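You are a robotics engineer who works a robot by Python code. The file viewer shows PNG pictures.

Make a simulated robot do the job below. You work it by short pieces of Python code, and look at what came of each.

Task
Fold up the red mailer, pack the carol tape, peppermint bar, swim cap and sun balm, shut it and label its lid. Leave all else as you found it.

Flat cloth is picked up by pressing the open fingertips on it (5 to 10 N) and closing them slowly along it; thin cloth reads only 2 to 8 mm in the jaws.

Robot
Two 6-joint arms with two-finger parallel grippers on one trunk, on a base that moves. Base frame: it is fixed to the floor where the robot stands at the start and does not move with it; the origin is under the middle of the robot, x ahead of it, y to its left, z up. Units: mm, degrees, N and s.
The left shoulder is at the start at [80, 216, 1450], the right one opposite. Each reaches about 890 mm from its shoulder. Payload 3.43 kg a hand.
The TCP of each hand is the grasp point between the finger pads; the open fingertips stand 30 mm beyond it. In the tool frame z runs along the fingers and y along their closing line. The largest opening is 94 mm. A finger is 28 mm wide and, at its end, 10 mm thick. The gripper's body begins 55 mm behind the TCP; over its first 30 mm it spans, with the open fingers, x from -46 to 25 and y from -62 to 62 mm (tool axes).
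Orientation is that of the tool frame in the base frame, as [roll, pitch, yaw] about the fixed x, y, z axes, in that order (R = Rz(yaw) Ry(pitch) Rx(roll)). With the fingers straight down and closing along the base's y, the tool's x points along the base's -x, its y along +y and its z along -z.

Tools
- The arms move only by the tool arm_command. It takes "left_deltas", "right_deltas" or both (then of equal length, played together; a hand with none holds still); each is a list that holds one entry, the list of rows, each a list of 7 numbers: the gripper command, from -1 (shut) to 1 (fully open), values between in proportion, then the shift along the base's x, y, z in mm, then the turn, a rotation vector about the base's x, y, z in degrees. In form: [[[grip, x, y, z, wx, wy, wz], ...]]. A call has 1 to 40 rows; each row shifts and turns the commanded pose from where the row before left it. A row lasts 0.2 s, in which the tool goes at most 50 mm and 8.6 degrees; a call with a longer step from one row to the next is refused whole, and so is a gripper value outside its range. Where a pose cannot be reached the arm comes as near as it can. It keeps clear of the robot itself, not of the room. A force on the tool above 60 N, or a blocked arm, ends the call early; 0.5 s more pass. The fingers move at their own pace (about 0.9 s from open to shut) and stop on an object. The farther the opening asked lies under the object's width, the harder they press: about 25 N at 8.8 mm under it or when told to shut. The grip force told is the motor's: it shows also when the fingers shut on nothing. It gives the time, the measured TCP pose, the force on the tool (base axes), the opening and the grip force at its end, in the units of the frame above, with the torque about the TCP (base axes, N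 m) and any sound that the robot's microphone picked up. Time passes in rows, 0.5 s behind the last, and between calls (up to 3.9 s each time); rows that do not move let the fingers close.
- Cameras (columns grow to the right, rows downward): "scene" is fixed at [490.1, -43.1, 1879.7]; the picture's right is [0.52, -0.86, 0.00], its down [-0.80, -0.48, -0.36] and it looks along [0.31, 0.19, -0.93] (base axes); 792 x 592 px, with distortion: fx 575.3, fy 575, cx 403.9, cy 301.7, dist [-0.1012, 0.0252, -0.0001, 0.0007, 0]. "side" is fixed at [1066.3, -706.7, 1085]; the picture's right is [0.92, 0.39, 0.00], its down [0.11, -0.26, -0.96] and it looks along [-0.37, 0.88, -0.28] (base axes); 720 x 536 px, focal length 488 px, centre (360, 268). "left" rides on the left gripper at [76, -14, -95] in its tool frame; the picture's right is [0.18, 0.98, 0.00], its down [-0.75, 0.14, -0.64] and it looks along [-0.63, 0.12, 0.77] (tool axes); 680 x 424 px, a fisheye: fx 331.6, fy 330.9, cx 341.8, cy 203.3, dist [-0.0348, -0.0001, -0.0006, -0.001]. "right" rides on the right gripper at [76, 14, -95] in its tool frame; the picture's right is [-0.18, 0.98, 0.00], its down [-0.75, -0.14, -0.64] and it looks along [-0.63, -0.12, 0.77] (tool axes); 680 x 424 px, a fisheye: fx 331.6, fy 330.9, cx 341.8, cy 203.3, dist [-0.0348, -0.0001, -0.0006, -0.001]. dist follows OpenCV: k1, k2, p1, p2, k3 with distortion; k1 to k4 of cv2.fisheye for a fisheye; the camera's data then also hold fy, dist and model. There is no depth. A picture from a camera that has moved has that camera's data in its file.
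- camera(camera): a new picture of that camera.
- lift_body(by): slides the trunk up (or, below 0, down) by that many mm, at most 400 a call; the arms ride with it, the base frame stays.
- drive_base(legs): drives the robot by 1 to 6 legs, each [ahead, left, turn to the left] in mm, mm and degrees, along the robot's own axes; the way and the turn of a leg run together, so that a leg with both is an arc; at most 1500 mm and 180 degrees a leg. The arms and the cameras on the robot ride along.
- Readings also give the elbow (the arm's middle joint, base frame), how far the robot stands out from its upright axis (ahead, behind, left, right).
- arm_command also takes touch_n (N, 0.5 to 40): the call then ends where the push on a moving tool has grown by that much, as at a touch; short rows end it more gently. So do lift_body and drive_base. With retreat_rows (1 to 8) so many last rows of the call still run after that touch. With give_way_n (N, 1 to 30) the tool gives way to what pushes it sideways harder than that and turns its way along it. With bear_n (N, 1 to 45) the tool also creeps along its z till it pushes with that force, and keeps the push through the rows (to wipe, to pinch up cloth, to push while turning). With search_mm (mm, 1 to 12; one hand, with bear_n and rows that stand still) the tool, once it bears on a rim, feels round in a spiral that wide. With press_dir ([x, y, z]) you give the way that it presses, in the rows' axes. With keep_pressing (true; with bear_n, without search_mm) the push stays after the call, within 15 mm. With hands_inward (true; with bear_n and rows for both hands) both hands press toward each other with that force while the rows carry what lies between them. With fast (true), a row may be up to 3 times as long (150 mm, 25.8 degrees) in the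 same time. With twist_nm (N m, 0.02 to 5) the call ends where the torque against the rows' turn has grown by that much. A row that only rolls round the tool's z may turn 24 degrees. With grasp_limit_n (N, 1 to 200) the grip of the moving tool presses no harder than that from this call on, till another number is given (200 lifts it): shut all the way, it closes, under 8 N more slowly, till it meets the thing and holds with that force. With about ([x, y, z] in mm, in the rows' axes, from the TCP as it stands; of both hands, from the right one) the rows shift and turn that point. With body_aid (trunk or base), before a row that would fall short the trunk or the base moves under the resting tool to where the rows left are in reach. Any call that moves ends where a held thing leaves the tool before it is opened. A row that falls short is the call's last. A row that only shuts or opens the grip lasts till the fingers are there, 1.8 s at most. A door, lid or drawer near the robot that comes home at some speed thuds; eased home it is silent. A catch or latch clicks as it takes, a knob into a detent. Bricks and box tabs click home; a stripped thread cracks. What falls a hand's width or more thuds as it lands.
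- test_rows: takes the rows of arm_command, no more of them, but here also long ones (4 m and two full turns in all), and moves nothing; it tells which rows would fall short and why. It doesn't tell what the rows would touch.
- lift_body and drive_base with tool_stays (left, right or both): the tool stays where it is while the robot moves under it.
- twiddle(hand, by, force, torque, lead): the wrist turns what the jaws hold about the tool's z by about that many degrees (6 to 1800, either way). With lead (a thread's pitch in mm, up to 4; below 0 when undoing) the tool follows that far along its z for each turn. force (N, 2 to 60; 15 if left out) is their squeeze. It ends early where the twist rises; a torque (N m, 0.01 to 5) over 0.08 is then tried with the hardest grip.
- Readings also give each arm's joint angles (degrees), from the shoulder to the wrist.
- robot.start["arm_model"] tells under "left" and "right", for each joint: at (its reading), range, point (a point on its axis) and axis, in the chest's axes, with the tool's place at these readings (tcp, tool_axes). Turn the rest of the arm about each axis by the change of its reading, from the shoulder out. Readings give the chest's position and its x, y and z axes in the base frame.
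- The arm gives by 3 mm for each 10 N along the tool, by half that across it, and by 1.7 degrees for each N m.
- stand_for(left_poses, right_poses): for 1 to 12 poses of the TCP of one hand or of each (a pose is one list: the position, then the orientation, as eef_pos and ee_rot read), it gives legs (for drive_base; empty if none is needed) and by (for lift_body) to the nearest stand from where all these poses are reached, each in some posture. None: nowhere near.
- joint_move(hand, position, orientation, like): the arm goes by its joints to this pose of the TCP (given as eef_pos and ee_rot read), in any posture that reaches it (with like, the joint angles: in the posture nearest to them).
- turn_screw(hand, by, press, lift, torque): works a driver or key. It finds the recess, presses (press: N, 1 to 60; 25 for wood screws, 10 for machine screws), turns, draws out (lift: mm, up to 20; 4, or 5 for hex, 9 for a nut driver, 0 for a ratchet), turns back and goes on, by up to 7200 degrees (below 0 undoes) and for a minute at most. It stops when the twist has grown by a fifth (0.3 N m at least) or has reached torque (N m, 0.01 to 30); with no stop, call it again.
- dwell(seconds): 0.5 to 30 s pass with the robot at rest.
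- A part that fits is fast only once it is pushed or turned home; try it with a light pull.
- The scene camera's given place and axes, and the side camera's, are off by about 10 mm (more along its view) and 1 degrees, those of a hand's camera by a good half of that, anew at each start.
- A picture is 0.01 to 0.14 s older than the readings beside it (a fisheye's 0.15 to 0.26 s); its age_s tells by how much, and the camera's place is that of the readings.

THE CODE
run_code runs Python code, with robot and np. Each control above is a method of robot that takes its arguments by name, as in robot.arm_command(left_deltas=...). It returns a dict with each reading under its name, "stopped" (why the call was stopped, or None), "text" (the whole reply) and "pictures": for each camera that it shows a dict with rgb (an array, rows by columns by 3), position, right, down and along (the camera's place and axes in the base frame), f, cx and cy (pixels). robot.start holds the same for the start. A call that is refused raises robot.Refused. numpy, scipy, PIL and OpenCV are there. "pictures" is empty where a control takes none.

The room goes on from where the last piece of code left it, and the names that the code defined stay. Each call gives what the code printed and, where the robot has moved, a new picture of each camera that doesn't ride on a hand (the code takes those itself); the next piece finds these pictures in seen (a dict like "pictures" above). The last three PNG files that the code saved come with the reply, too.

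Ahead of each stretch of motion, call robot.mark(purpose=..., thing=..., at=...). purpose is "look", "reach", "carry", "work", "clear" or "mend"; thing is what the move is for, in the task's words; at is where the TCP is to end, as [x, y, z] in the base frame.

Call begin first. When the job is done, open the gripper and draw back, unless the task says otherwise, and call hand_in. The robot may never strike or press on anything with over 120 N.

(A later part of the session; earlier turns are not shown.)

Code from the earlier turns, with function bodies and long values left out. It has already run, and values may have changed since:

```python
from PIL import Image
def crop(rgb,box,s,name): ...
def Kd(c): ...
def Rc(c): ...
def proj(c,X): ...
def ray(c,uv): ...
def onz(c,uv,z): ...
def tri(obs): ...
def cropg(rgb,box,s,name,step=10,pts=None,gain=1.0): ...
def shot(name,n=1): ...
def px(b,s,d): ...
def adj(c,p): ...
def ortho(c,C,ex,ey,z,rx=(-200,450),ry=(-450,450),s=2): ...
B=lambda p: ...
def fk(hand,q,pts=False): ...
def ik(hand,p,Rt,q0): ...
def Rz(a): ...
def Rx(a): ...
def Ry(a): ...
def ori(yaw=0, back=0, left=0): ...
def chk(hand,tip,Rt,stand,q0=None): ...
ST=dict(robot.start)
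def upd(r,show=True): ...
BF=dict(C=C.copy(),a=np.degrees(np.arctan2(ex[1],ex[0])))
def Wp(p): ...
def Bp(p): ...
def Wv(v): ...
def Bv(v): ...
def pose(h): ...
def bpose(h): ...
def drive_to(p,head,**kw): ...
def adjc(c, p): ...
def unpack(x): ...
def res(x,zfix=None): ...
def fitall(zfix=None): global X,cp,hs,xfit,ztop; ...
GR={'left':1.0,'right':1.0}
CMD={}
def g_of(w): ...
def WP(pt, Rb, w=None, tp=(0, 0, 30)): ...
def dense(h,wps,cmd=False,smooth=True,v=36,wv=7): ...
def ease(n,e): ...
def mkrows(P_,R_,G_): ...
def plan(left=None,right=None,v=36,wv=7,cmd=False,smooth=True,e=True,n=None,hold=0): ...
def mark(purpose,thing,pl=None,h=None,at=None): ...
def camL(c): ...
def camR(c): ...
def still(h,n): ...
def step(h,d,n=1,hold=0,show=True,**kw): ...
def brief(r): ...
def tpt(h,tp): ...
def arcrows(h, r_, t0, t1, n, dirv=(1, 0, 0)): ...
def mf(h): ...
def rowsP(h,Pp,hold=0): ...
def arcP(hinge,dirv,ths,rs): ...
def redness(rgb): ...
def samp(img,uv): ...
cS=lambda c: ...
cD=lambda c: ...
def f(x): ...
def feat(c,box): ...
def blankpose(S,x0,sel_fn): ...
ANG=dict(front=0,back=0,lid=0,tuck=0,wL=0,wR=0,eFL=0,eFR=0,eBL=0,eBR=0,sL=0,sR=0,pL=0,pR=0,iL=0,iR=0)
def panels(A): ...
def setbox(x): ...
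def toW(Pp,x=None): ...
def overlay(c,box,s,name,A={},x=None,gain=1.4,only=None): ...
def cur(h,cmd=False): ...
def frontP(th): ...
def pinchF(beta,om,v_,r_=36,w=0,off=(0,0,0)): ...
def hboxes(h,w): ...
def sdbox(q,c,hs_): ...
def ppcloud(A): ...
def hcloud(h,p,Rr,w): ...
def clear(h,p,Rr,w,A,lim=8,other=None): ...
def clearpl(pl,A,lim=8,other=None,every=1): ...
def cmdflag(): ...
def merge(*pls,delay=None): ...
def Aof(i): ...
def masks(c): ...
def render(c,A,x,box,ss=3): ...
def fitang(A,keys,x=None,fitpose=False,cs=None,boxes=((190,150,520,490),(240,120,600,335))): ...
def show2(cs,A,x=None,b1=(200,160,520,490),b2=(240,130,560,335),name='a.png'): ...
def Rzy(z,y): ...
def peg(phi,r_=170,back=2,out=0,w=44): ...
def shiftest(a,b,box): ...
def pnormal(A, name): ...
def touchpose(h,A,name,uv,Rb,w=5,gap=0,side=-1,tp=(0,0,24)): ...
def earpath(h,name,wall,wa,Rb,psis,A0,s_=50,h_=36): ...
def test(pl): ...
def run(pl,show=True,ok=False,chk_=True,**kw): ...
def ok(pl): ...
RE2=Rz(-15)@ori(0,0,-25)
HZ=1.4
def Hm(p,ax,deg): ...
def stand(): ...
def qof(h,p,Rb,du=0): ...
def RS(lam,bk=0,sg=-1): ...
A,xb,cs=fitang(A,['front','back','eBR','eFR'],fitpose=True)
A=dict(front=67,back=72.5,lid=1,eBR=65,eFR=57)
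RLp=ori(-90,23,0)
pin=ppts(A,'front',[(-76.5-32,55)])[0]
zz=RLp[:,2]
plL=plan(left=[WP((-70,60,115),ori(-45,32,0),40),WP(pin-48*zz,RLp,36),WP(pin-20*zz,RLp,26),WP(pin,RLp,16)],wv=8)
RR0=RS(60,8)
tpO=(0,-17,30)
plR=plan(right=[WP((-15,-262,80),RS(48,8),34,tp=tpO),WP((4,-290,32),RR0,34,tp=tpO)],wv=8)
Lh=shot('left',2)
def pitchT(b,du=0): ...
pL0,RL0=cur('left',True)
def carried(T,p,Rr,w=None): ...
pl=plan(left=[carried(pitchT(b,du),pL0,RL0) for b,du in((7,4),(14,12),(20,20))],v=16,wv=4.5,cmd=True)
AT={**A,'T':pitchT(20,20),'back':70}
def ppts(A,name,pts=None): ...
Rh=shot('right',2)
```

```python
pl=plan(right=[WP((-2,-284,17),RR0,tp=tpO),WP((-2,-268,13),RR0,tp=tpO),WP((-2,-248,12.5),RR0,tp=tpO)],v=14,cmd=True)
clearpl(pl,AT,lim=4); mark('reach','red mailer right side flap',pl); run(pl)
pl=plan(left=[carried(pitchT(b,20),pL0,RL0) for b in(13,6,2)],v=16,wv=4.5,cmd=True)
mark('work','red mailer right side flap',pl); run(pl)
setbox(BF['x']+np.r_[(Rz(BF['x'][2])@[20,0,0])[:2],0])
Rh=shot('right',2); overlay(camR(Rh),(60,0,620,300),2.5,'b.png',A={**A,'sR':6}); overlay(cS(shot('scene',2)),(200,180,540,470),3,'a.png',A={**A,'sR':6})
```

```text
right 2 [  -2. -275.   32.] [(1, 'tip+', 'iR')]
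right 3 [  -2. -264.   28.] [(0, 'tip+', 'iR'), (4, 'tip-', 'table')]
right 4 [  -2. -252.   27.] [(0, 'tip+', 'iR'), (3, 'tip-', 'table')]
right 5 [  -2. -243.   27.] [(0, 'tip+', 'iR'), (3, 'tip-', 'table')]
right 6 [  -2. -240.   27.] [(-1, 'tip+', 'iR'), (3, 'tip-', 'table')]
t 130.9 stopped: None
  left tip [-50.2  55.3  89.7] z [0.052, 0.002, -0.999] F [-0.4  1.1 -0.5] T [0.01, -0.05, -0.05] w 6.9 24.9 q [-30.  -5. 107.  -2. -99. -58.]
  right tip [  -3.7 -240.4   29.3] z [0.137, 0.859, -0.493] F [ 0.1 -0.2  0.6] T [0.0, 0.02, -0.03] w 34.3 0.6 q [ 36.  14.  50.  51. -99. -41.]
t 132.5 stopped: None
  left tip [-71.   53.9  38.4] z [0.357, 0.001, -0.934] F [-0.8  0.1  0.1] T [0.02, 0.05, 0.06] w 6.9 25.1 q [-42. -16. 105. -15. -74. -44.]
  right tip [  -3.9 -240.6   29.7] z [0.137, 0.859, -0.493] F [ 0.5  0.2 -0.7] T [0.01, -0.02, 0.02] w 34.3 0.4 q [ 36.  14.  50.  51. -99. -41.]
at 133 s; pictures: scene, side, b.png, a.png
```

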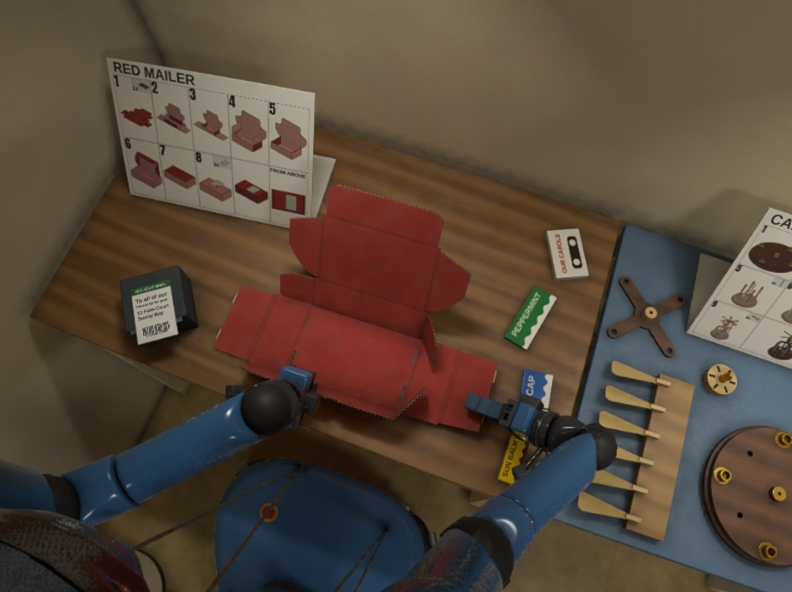

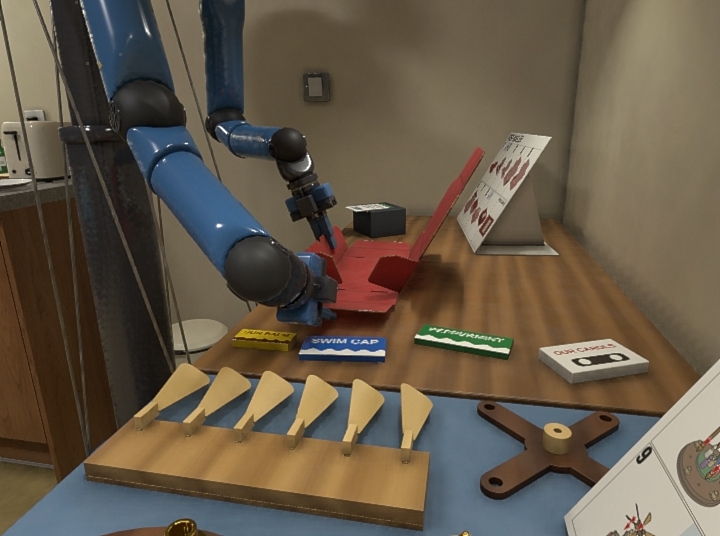

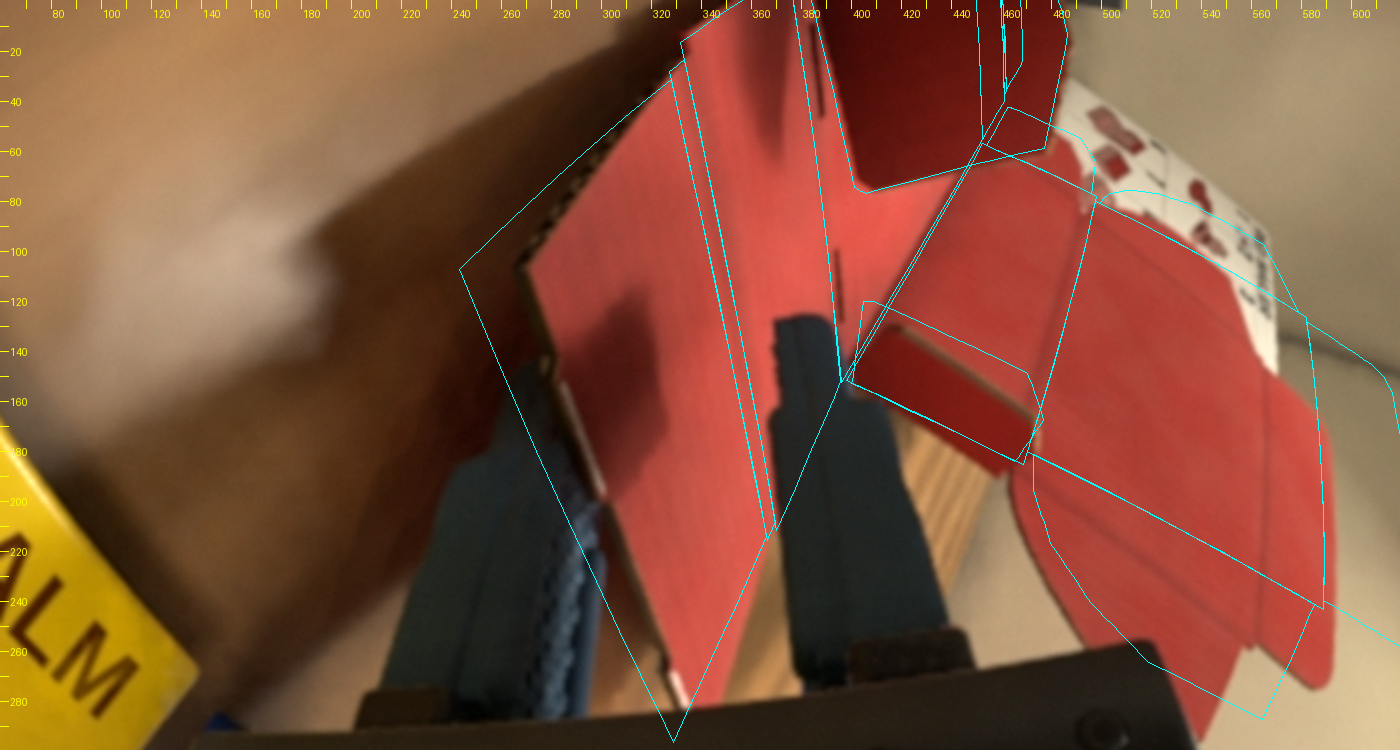

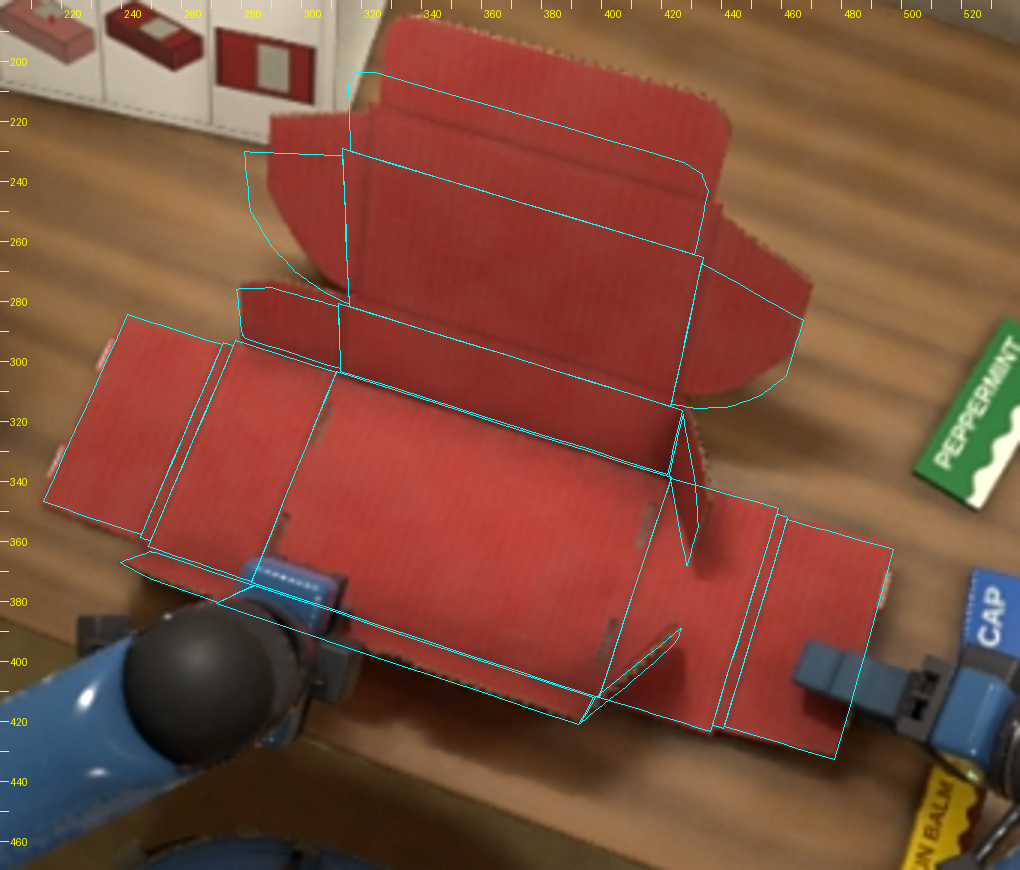

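```python
RLv=ori(-90,0,0)
pl=plan(left=[WP((-88,55,36),ori(-90,16,0),45),WP((-74,55,24),RLv,94),WP((-74,55,12),RLv,94)],v=14,wv=5,cmd=True)
mark('reach','red mailer base',pl); run(pl,show=False)
mark('work','red mailer base',at=(-74,55,33))
r=upd(robot.arm_command(left_deltas=[still('left',6)],bear_n=25,keep_pressing=True)); CMD.clear()
A=dict(front=66,back=63,lid=1,eBR=65,eFR=57,sR=7,pR=3)
A_,xb,cs=fitang(A,['back'],fitpose=True); show2(cs,A_,xb,b1=(200,180,520,470),b2=(240,130,500,335))
Lh=shot('left',2);Rh=shot('right',2)
a=overlay(camL(Lh),(0,0,680,300),2,'b.png',A_,xb); b=overlay(camR(Rh),(0,0,680,300),2,'b.png',A_,xb); Image.fromarray(np.vstack([np.array(a),np.array(b)])).save('b.png')
```

```text
t 135.8 stopped: None
  left tip [-73.9  54.5   2.3] z [0.026, -0.002, -1.0] F [-4.2  3.8 27. ] T [0.1, -0.46, 0.06] w 91.9 0.2 q [-30.  -4.  90.  -1. -85. -58.]
  right tip [ -26.1 -240.7   29.8] z [0.137, 0.861, -0.49] F [-0.  -1.3  0.1] T [-0.02, 0.03, 0.03] w 34.3 0.3 q [ 36.  14.  50.  51. -99. -41.]
{'back': 62.5} [-26.2, 12.4, 1.7]
at 136 s; pictures: scene, side, a.png, b.png
```

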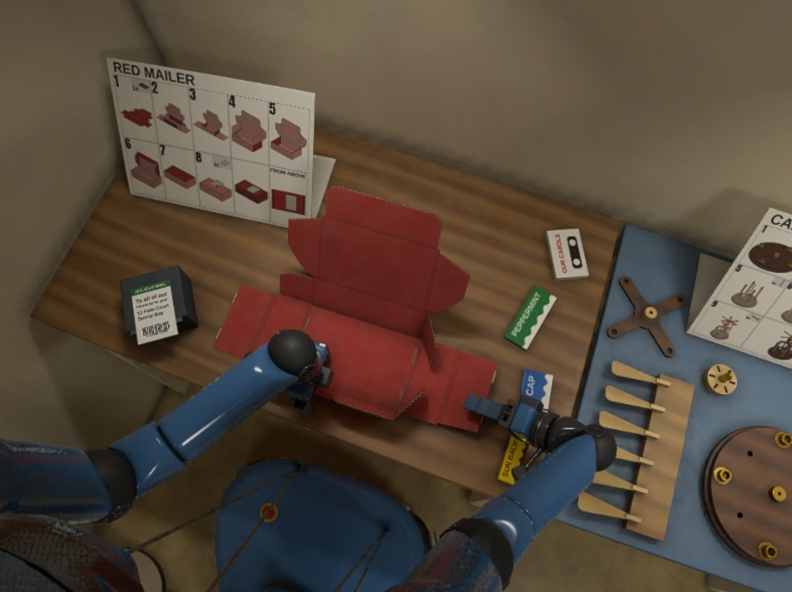

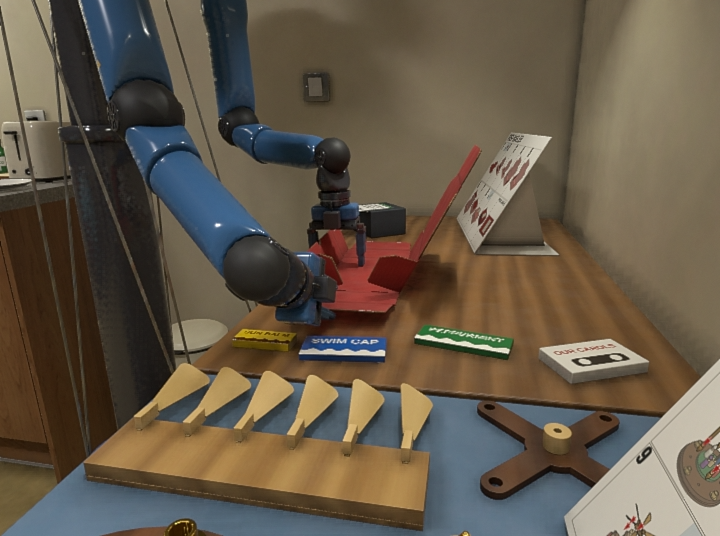

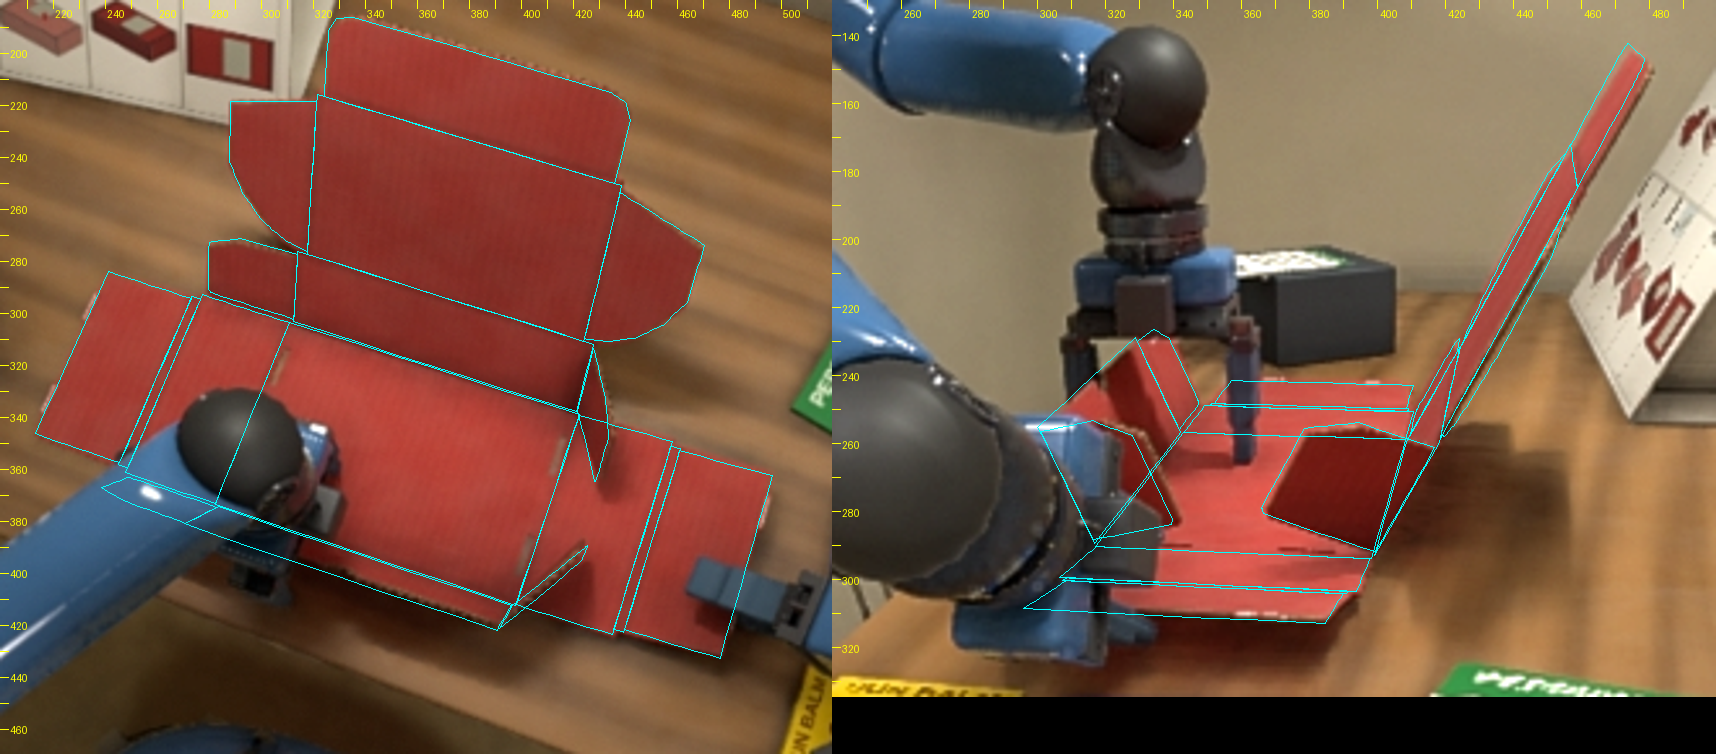

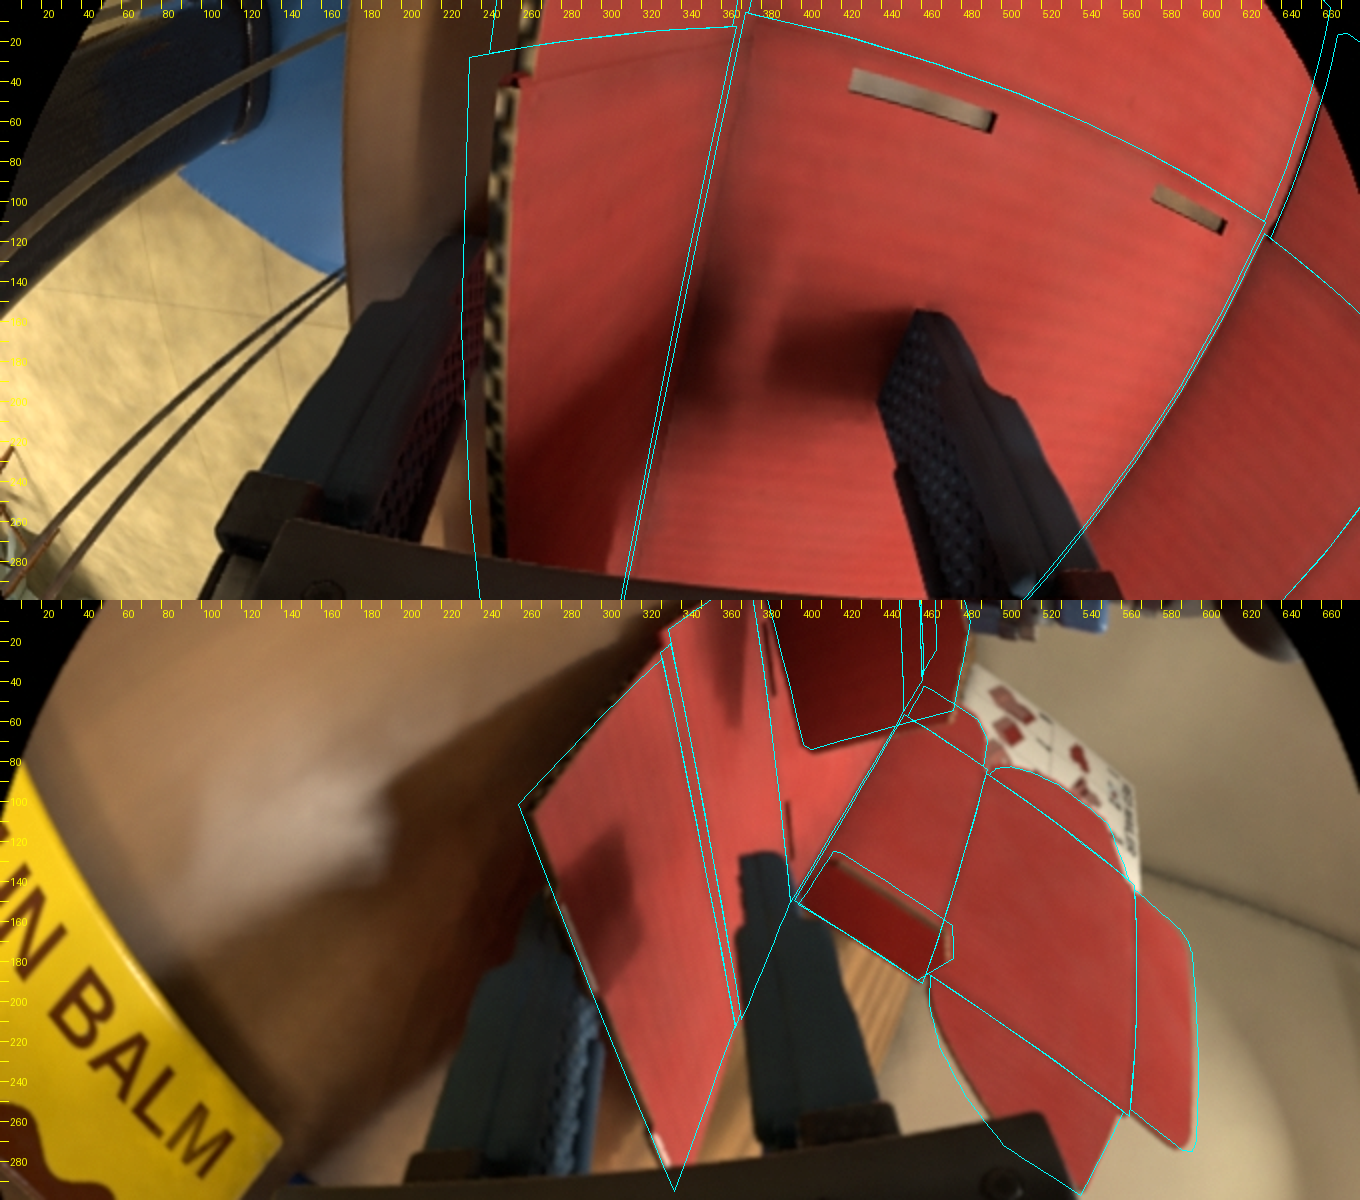

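```python
print(ANG,HZ)
setbox(xb)
cs=[cS(),cD()] if False else None
```

```text
{'front': 0, 'back': 0, 'lid': 0, 'tuck': 0, 'wL': 0, 'wR': 0, 'eFL': 0, 'eFR': 0, 'eBL': 0, 'eBR': 0, 'sL': 0, 'sR': 0, 'pL': 0, 'pR': 0, 'iL': 0, 'iR': 0} 1.4
at 136 s; pictures: none, as the robot has not moved
```

```python
cs=[cS(shot('scene',2)),cD(shot('side',2))]
show2(cs,A)
Image.fromarray(np.hstack([np.pad(cs[0]['rgb'],((0,0),(0,0),(0,0))),np.pad(cs[1]['rgb'],((0,56),(0,0),(0,0)))])).save('b.png')
l=camL(shot('left'));r=camR(shot('right'))
Image.fromarray(np.hstack([l['rgb'],r['rgb']])).save('c.png')
for h in('left','right'): print(h,bpose(h)[0].round(1),tpt(h,(0,0,30)).round(1),mf(h).round(1),ST[h+'_grip_width'],ST[h+'_joint angles'])
print(tpt('right',tpO),stand())
```

```text
left [-74.1  52.5  32.3] [-73.3  52.5   2.3] [-2.1  1.8 12.9] 91.9 [-30.0, -3.9, 0.0, 89.7, -0.7, -84.6, -58.3]
right [ -28.5 -268.4   44.5] [ -24.5 -242.6   29.8] [ 0.2 -0.  -0.4] 34.3 [35.6, 13.7, 0.0, 50.3, 51.0, -98.8, -41.2]
[ -24.4 -251.    15. ] (np.float64(-444.6508014658914), np.float64(8.364353156430079), np.float64(1439.9607034557282))
at 136 s; pictures: a.png, b.png, c.png
```

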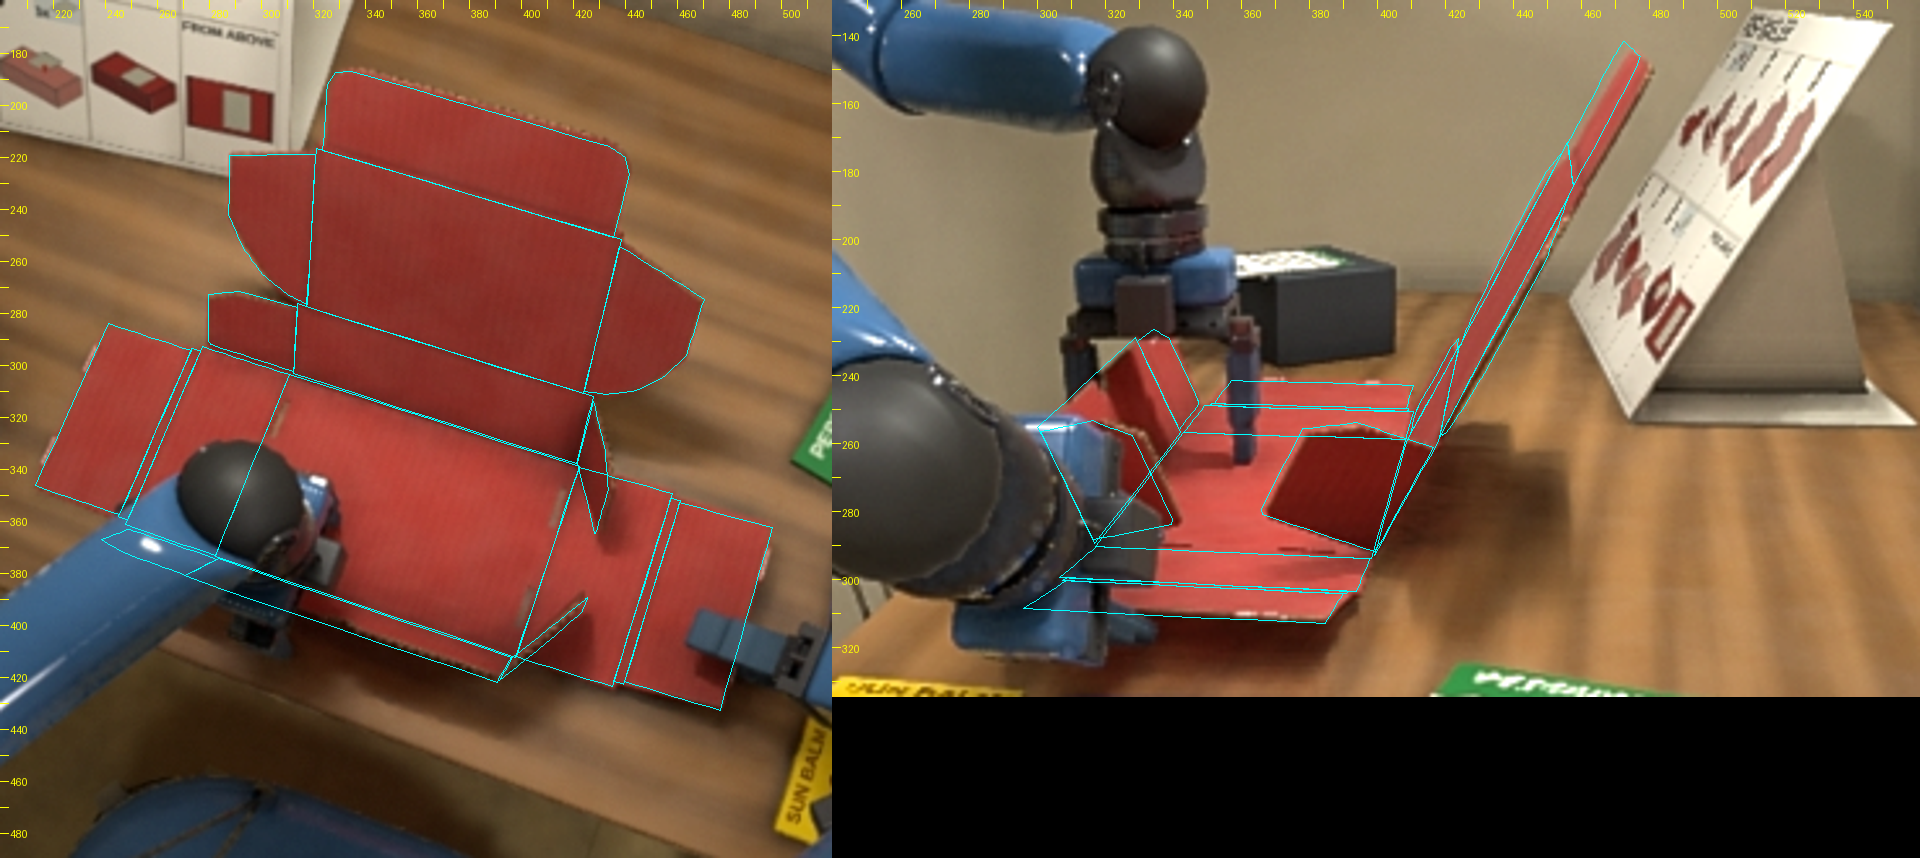

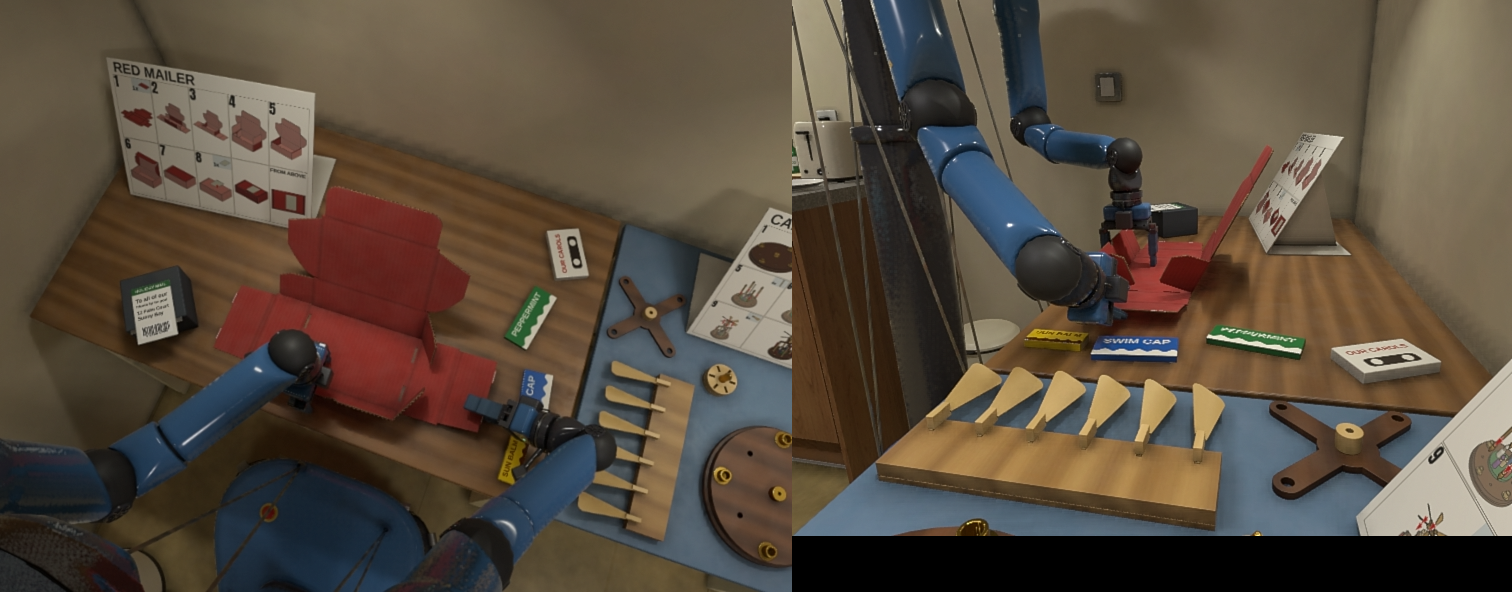

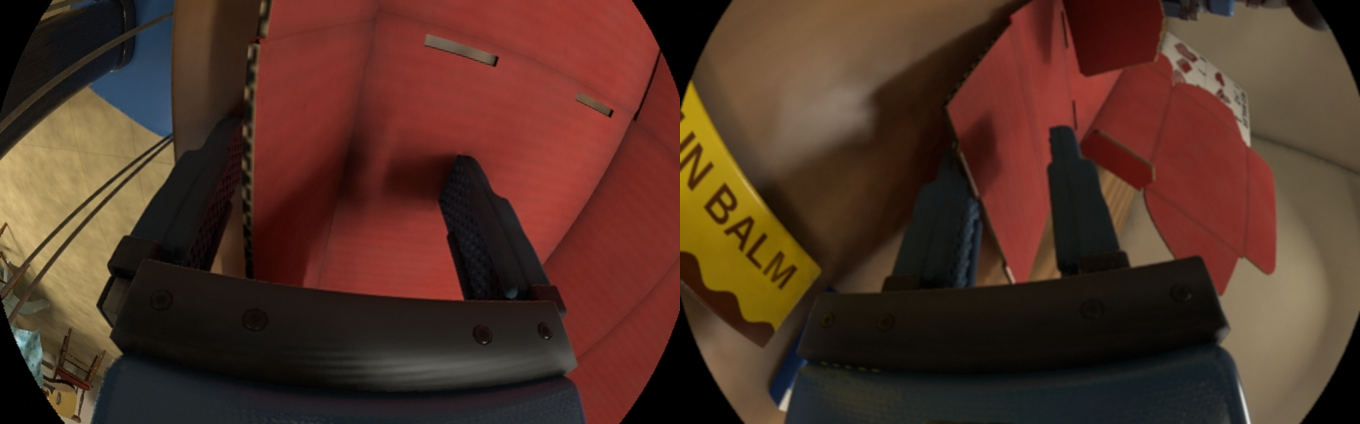

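```python
print(Bv(ST['left_ft_force']).round(1),Bv(ST['right_ft_force']).round(1))
def flapP(sig,lam,p_=5,i_=4,r=49,u=-24,bk=8,w=34,n='R'):
    sg=-1 if n=='R' else 1
    A_={'s'+n:sig,'p'+n:p_,'i'+n:i_}; c=ppts(A_,'i'+n,[(u,sg*(199.5+r))])[0]; nn=pnormal(A_,'i'+n)
    gap=max(0,(71.2-r)*np.sin(np.radians(90-lam-(sig+p_+i_))))
    return WP(c-nn*(1.3+gap),RS(lam,bk,sg),w,(0,sg*w/2,30))
seq=[(16,57),(30,50),(45,42),(60,35),(75,28),(87,22)]
wps=[flapP(*s_) for s_ in seq]
for s_,w_ in zip(seq,wps): print(s_,(w_[0]+w_[1]@np.array(tpO)).round(1),qof('right',w_[0],w_[1]),clear('right',*w_,{**A,'sR':s_[0],'pR':5,'iR':4,'eFR':80,'eBR':80},12,('left',*bpose('left'),92)))
pl=plan(right=wps,v=20,wv=5); print(len(pl['rows']['right']),ok(pl))
print(flapP(7,60,3,0)[0],bpose('right')[0])
```

```text
[-4.2  3.8 27. ] [-0.  -1.3  0.1]
(16, 57) [ -24.  -243.    41.2] (array([  34.,    8.,   65.,   51., -101.,  -33.]), 0) [(-1, 'fing-', 'iR')]
(30, 50) [ -24.  -228.3   72.3] (array([  29.,    2.,   83.,   48., -102.,  -24.]), 0) [(-1, 'fing-', 'iR')]
(45, 42) [ -24.  -206.2   98.5] (array([  23.,   -2.,   96.,   42., -101.,  -15.]), 0) [(0, 'fing-', 'iR')]
(60, 35) [ -24.  -178.4  118. ] (array([  14.,   -5.,  105.,   36., -100.,   -7.]), 0) [(0, 'tip-', 'iR')]
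(75, 28) [ -24.  -146.5  129.5] (array([  4.,  -6., 111.,  29., -98.,   2.]), 0) [(0, 'tip-', 'iR')]
(87, 22) [ -24.  -119.5  132.6] (array([ -5.,  -6., 113.,  21., -97.,   9.]), 0) [(0, 'tip-', 'iR')]
13 True
[ -28.2 -266.1   41. ] [ -28.5 -268.4   44.5]
at 136 s; pictures: scene, side
```

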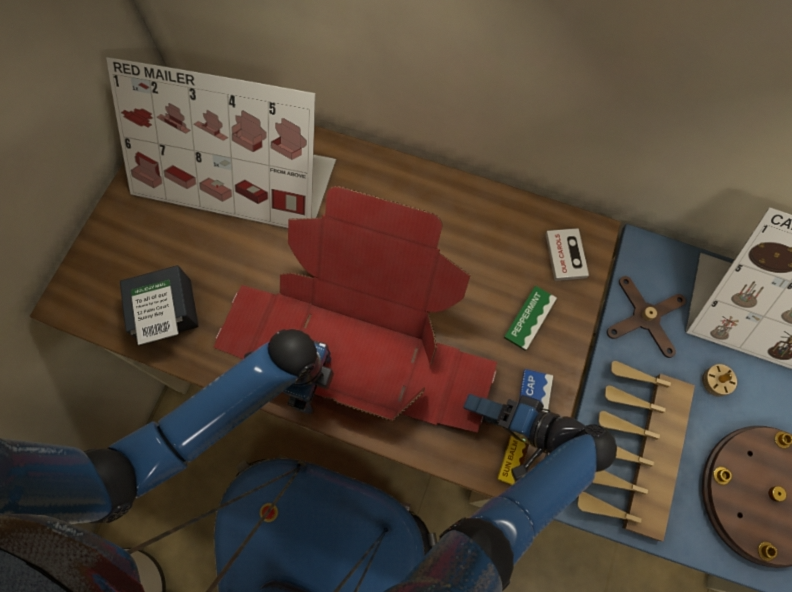

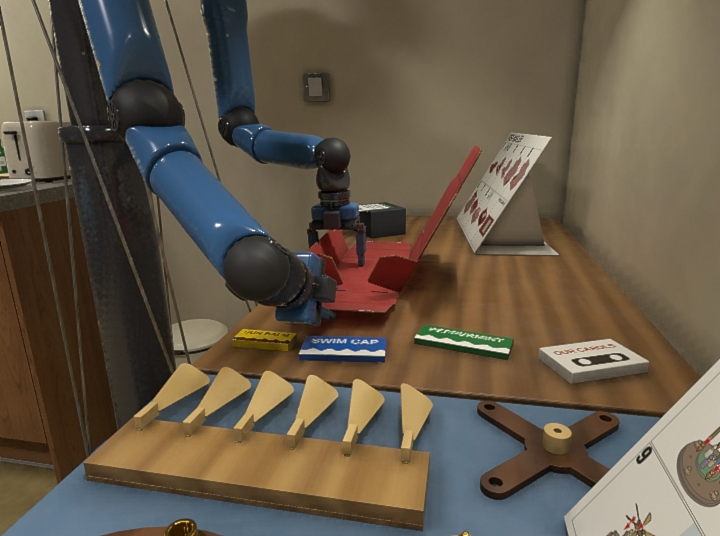

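```python
pl=plan(right=wps[:4],v=18,wv=5,hold=2)
mark('work','right side wall of the red mailer',pl)
run(pl)
print(mf('right').round(1),mf('left').round(1),tpt('right',tpO).round(1))
A.update(sR=60,pR=5,iR=4,eFR=70,eBR=72)
A,xb,cs=fitang(A,['front','back','sR','pR','eFR','eBR'],fitpose=True)
show2(cs,A,xb)
r=camR(shot('right')); Image.fromarray(r['rgb']).save('c.png')
```

```text
t 138.5 stopped: None
  left tip [-73.3  52.5   2.3] z [0.026, -0.002, -1.0] F [-3.8  4.  24.8] T [0.11, -0.53, 0.07] w 91.9 0.1 q [-30.  -4.  90.  -1. -85. -58.]
  right tip [ -23.9 -164.5  127.2] z [0.14, 0.567, -0.812] F [ 0.3 -1.4 -0.9] T [-0.06, 0.01, 0.02] w 34.1 0.5 q [  14.   -5.  105.   36. -100.   -7.]
[ 0.3 -1.1 -0. ] [-4.  4. 25.] [ -23.9 -178.4  117.5]
{'front': 65.3, 'back': 61.4, 'sR': 61.1, 'pR': 6.6, 'eFR': 73.7, 'eBR': 76.2} [-28.1, 12.6, 1.5]
at 138 s; pictures: scene, side, a.png, c.png
```

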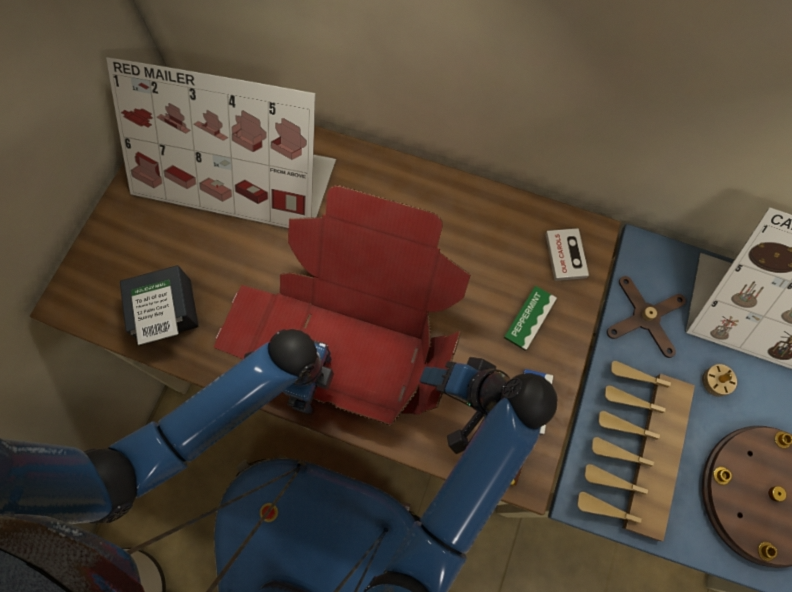

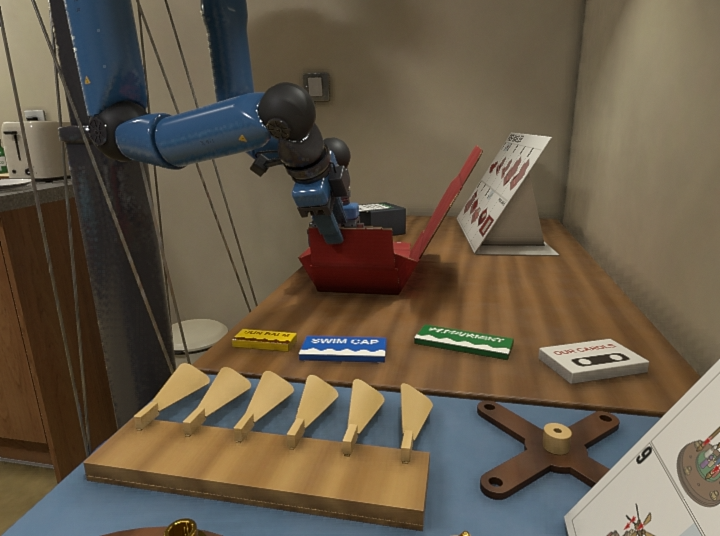

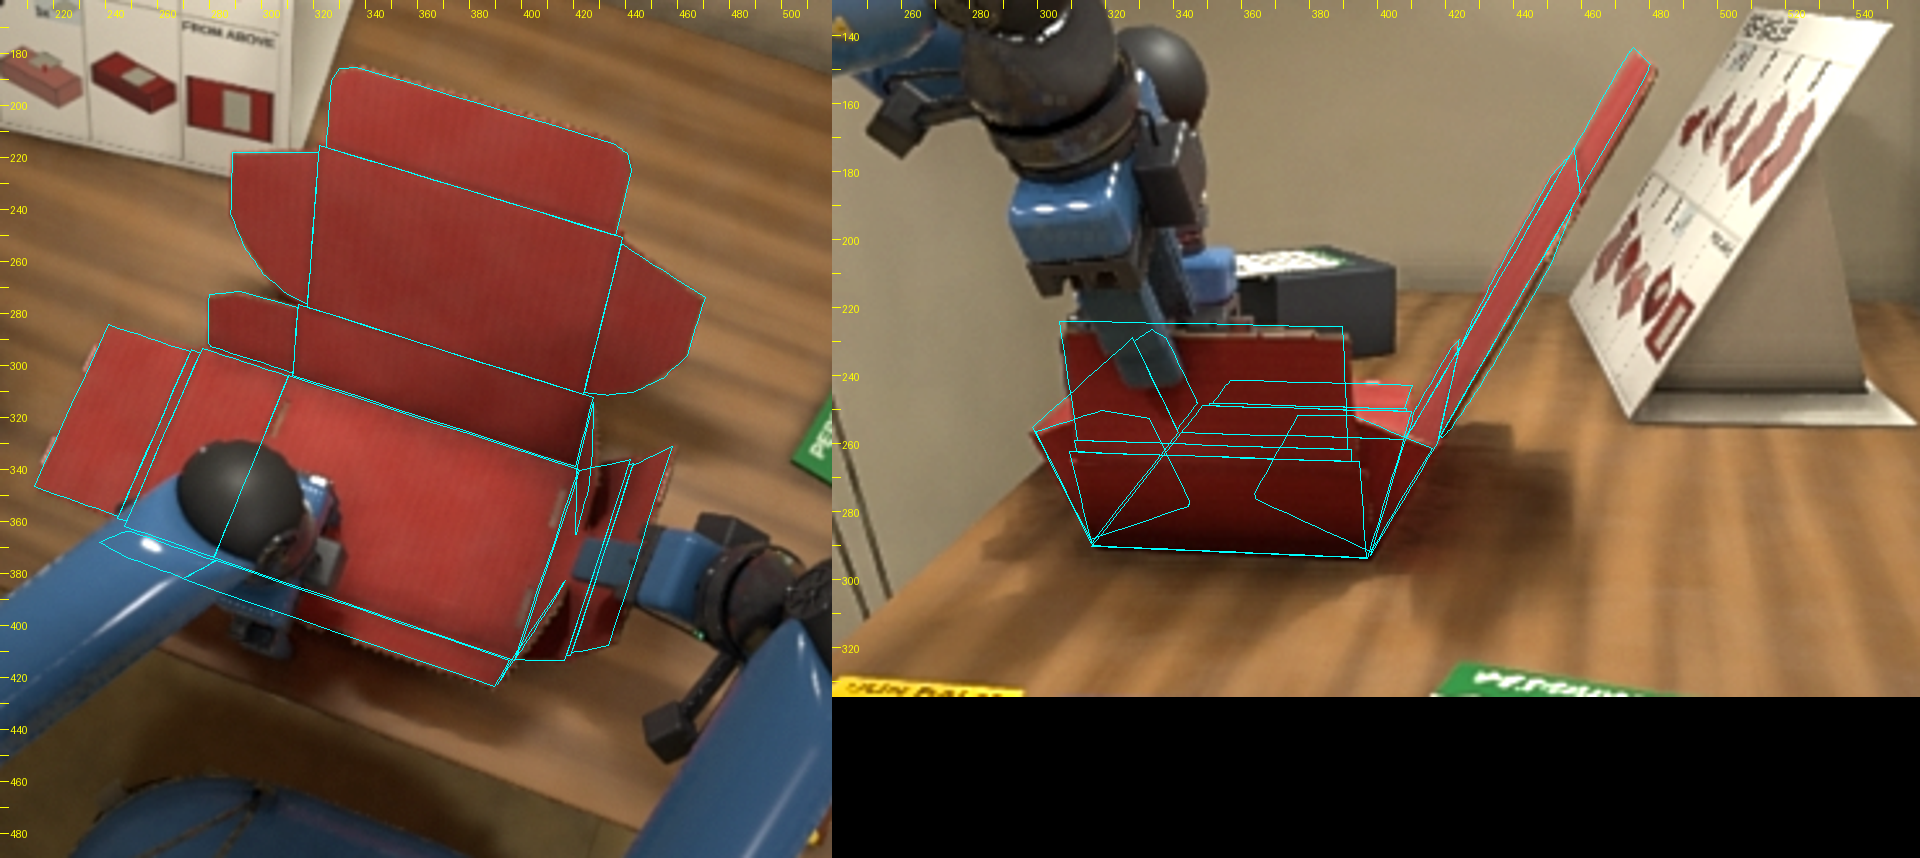

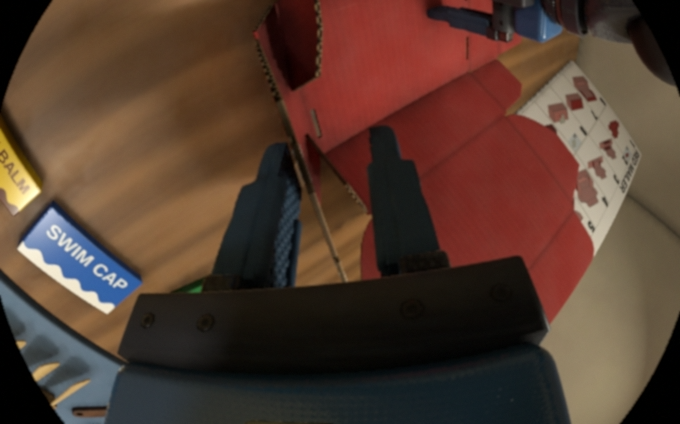

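```python
pl=plan(right=wps[4:],v=16,wv=5,hold=2)
mark('work','right side wall of the red mailer',pl)
run(pl)
print(mf('right').round(1),mf('left').round(1),tpt('right',tpO).round(1))
A.update(sR=86,pR=8,iR=4,eFR=88,eBR=88)
A,xb,cs=fitang(A,['front','back','sR','pR'],fitpose=True)
show2(cs,A,xb,b1=(260,220,520,460),b2=(260,150,480,320))
l=camL(shot('left'));r=camR(shot('right')); Image.fromarray(np.hstack([l['rgb'],r['rgb']])).save('c.png')
```

```text
t 140.7 stopped: None
  left tip [-73.2  52.4   2.3] z [0.026, -0.002, -1.0] F [-4.1  2.9 24.9] T [0.09, -0.6, 0.04] w 92.0 0.1 q [-30.  -4.  90.  -1. -85. -58.]
  right tip [ -24.  -102.1  138.2] z [0.139, 0.373, -0.917] F [ 0.4 -0.4  0.8] T [-0.04, -0.0, 0.04] w 34.3 0.3 q [ -5.  -6. 113.  22. -96.   9.]
[-0.3 -1.2  0.1] [-3.7  3.7 25. ] [ -23.9 -117.8  131.8]
{'front': 65.4, 'back': 61.0, 'sR': 83.7, 'pR': 29.6} [-28.2, 12.9, 1.3]
at 141 s; pictures: scene, side, a.png, c.png
```

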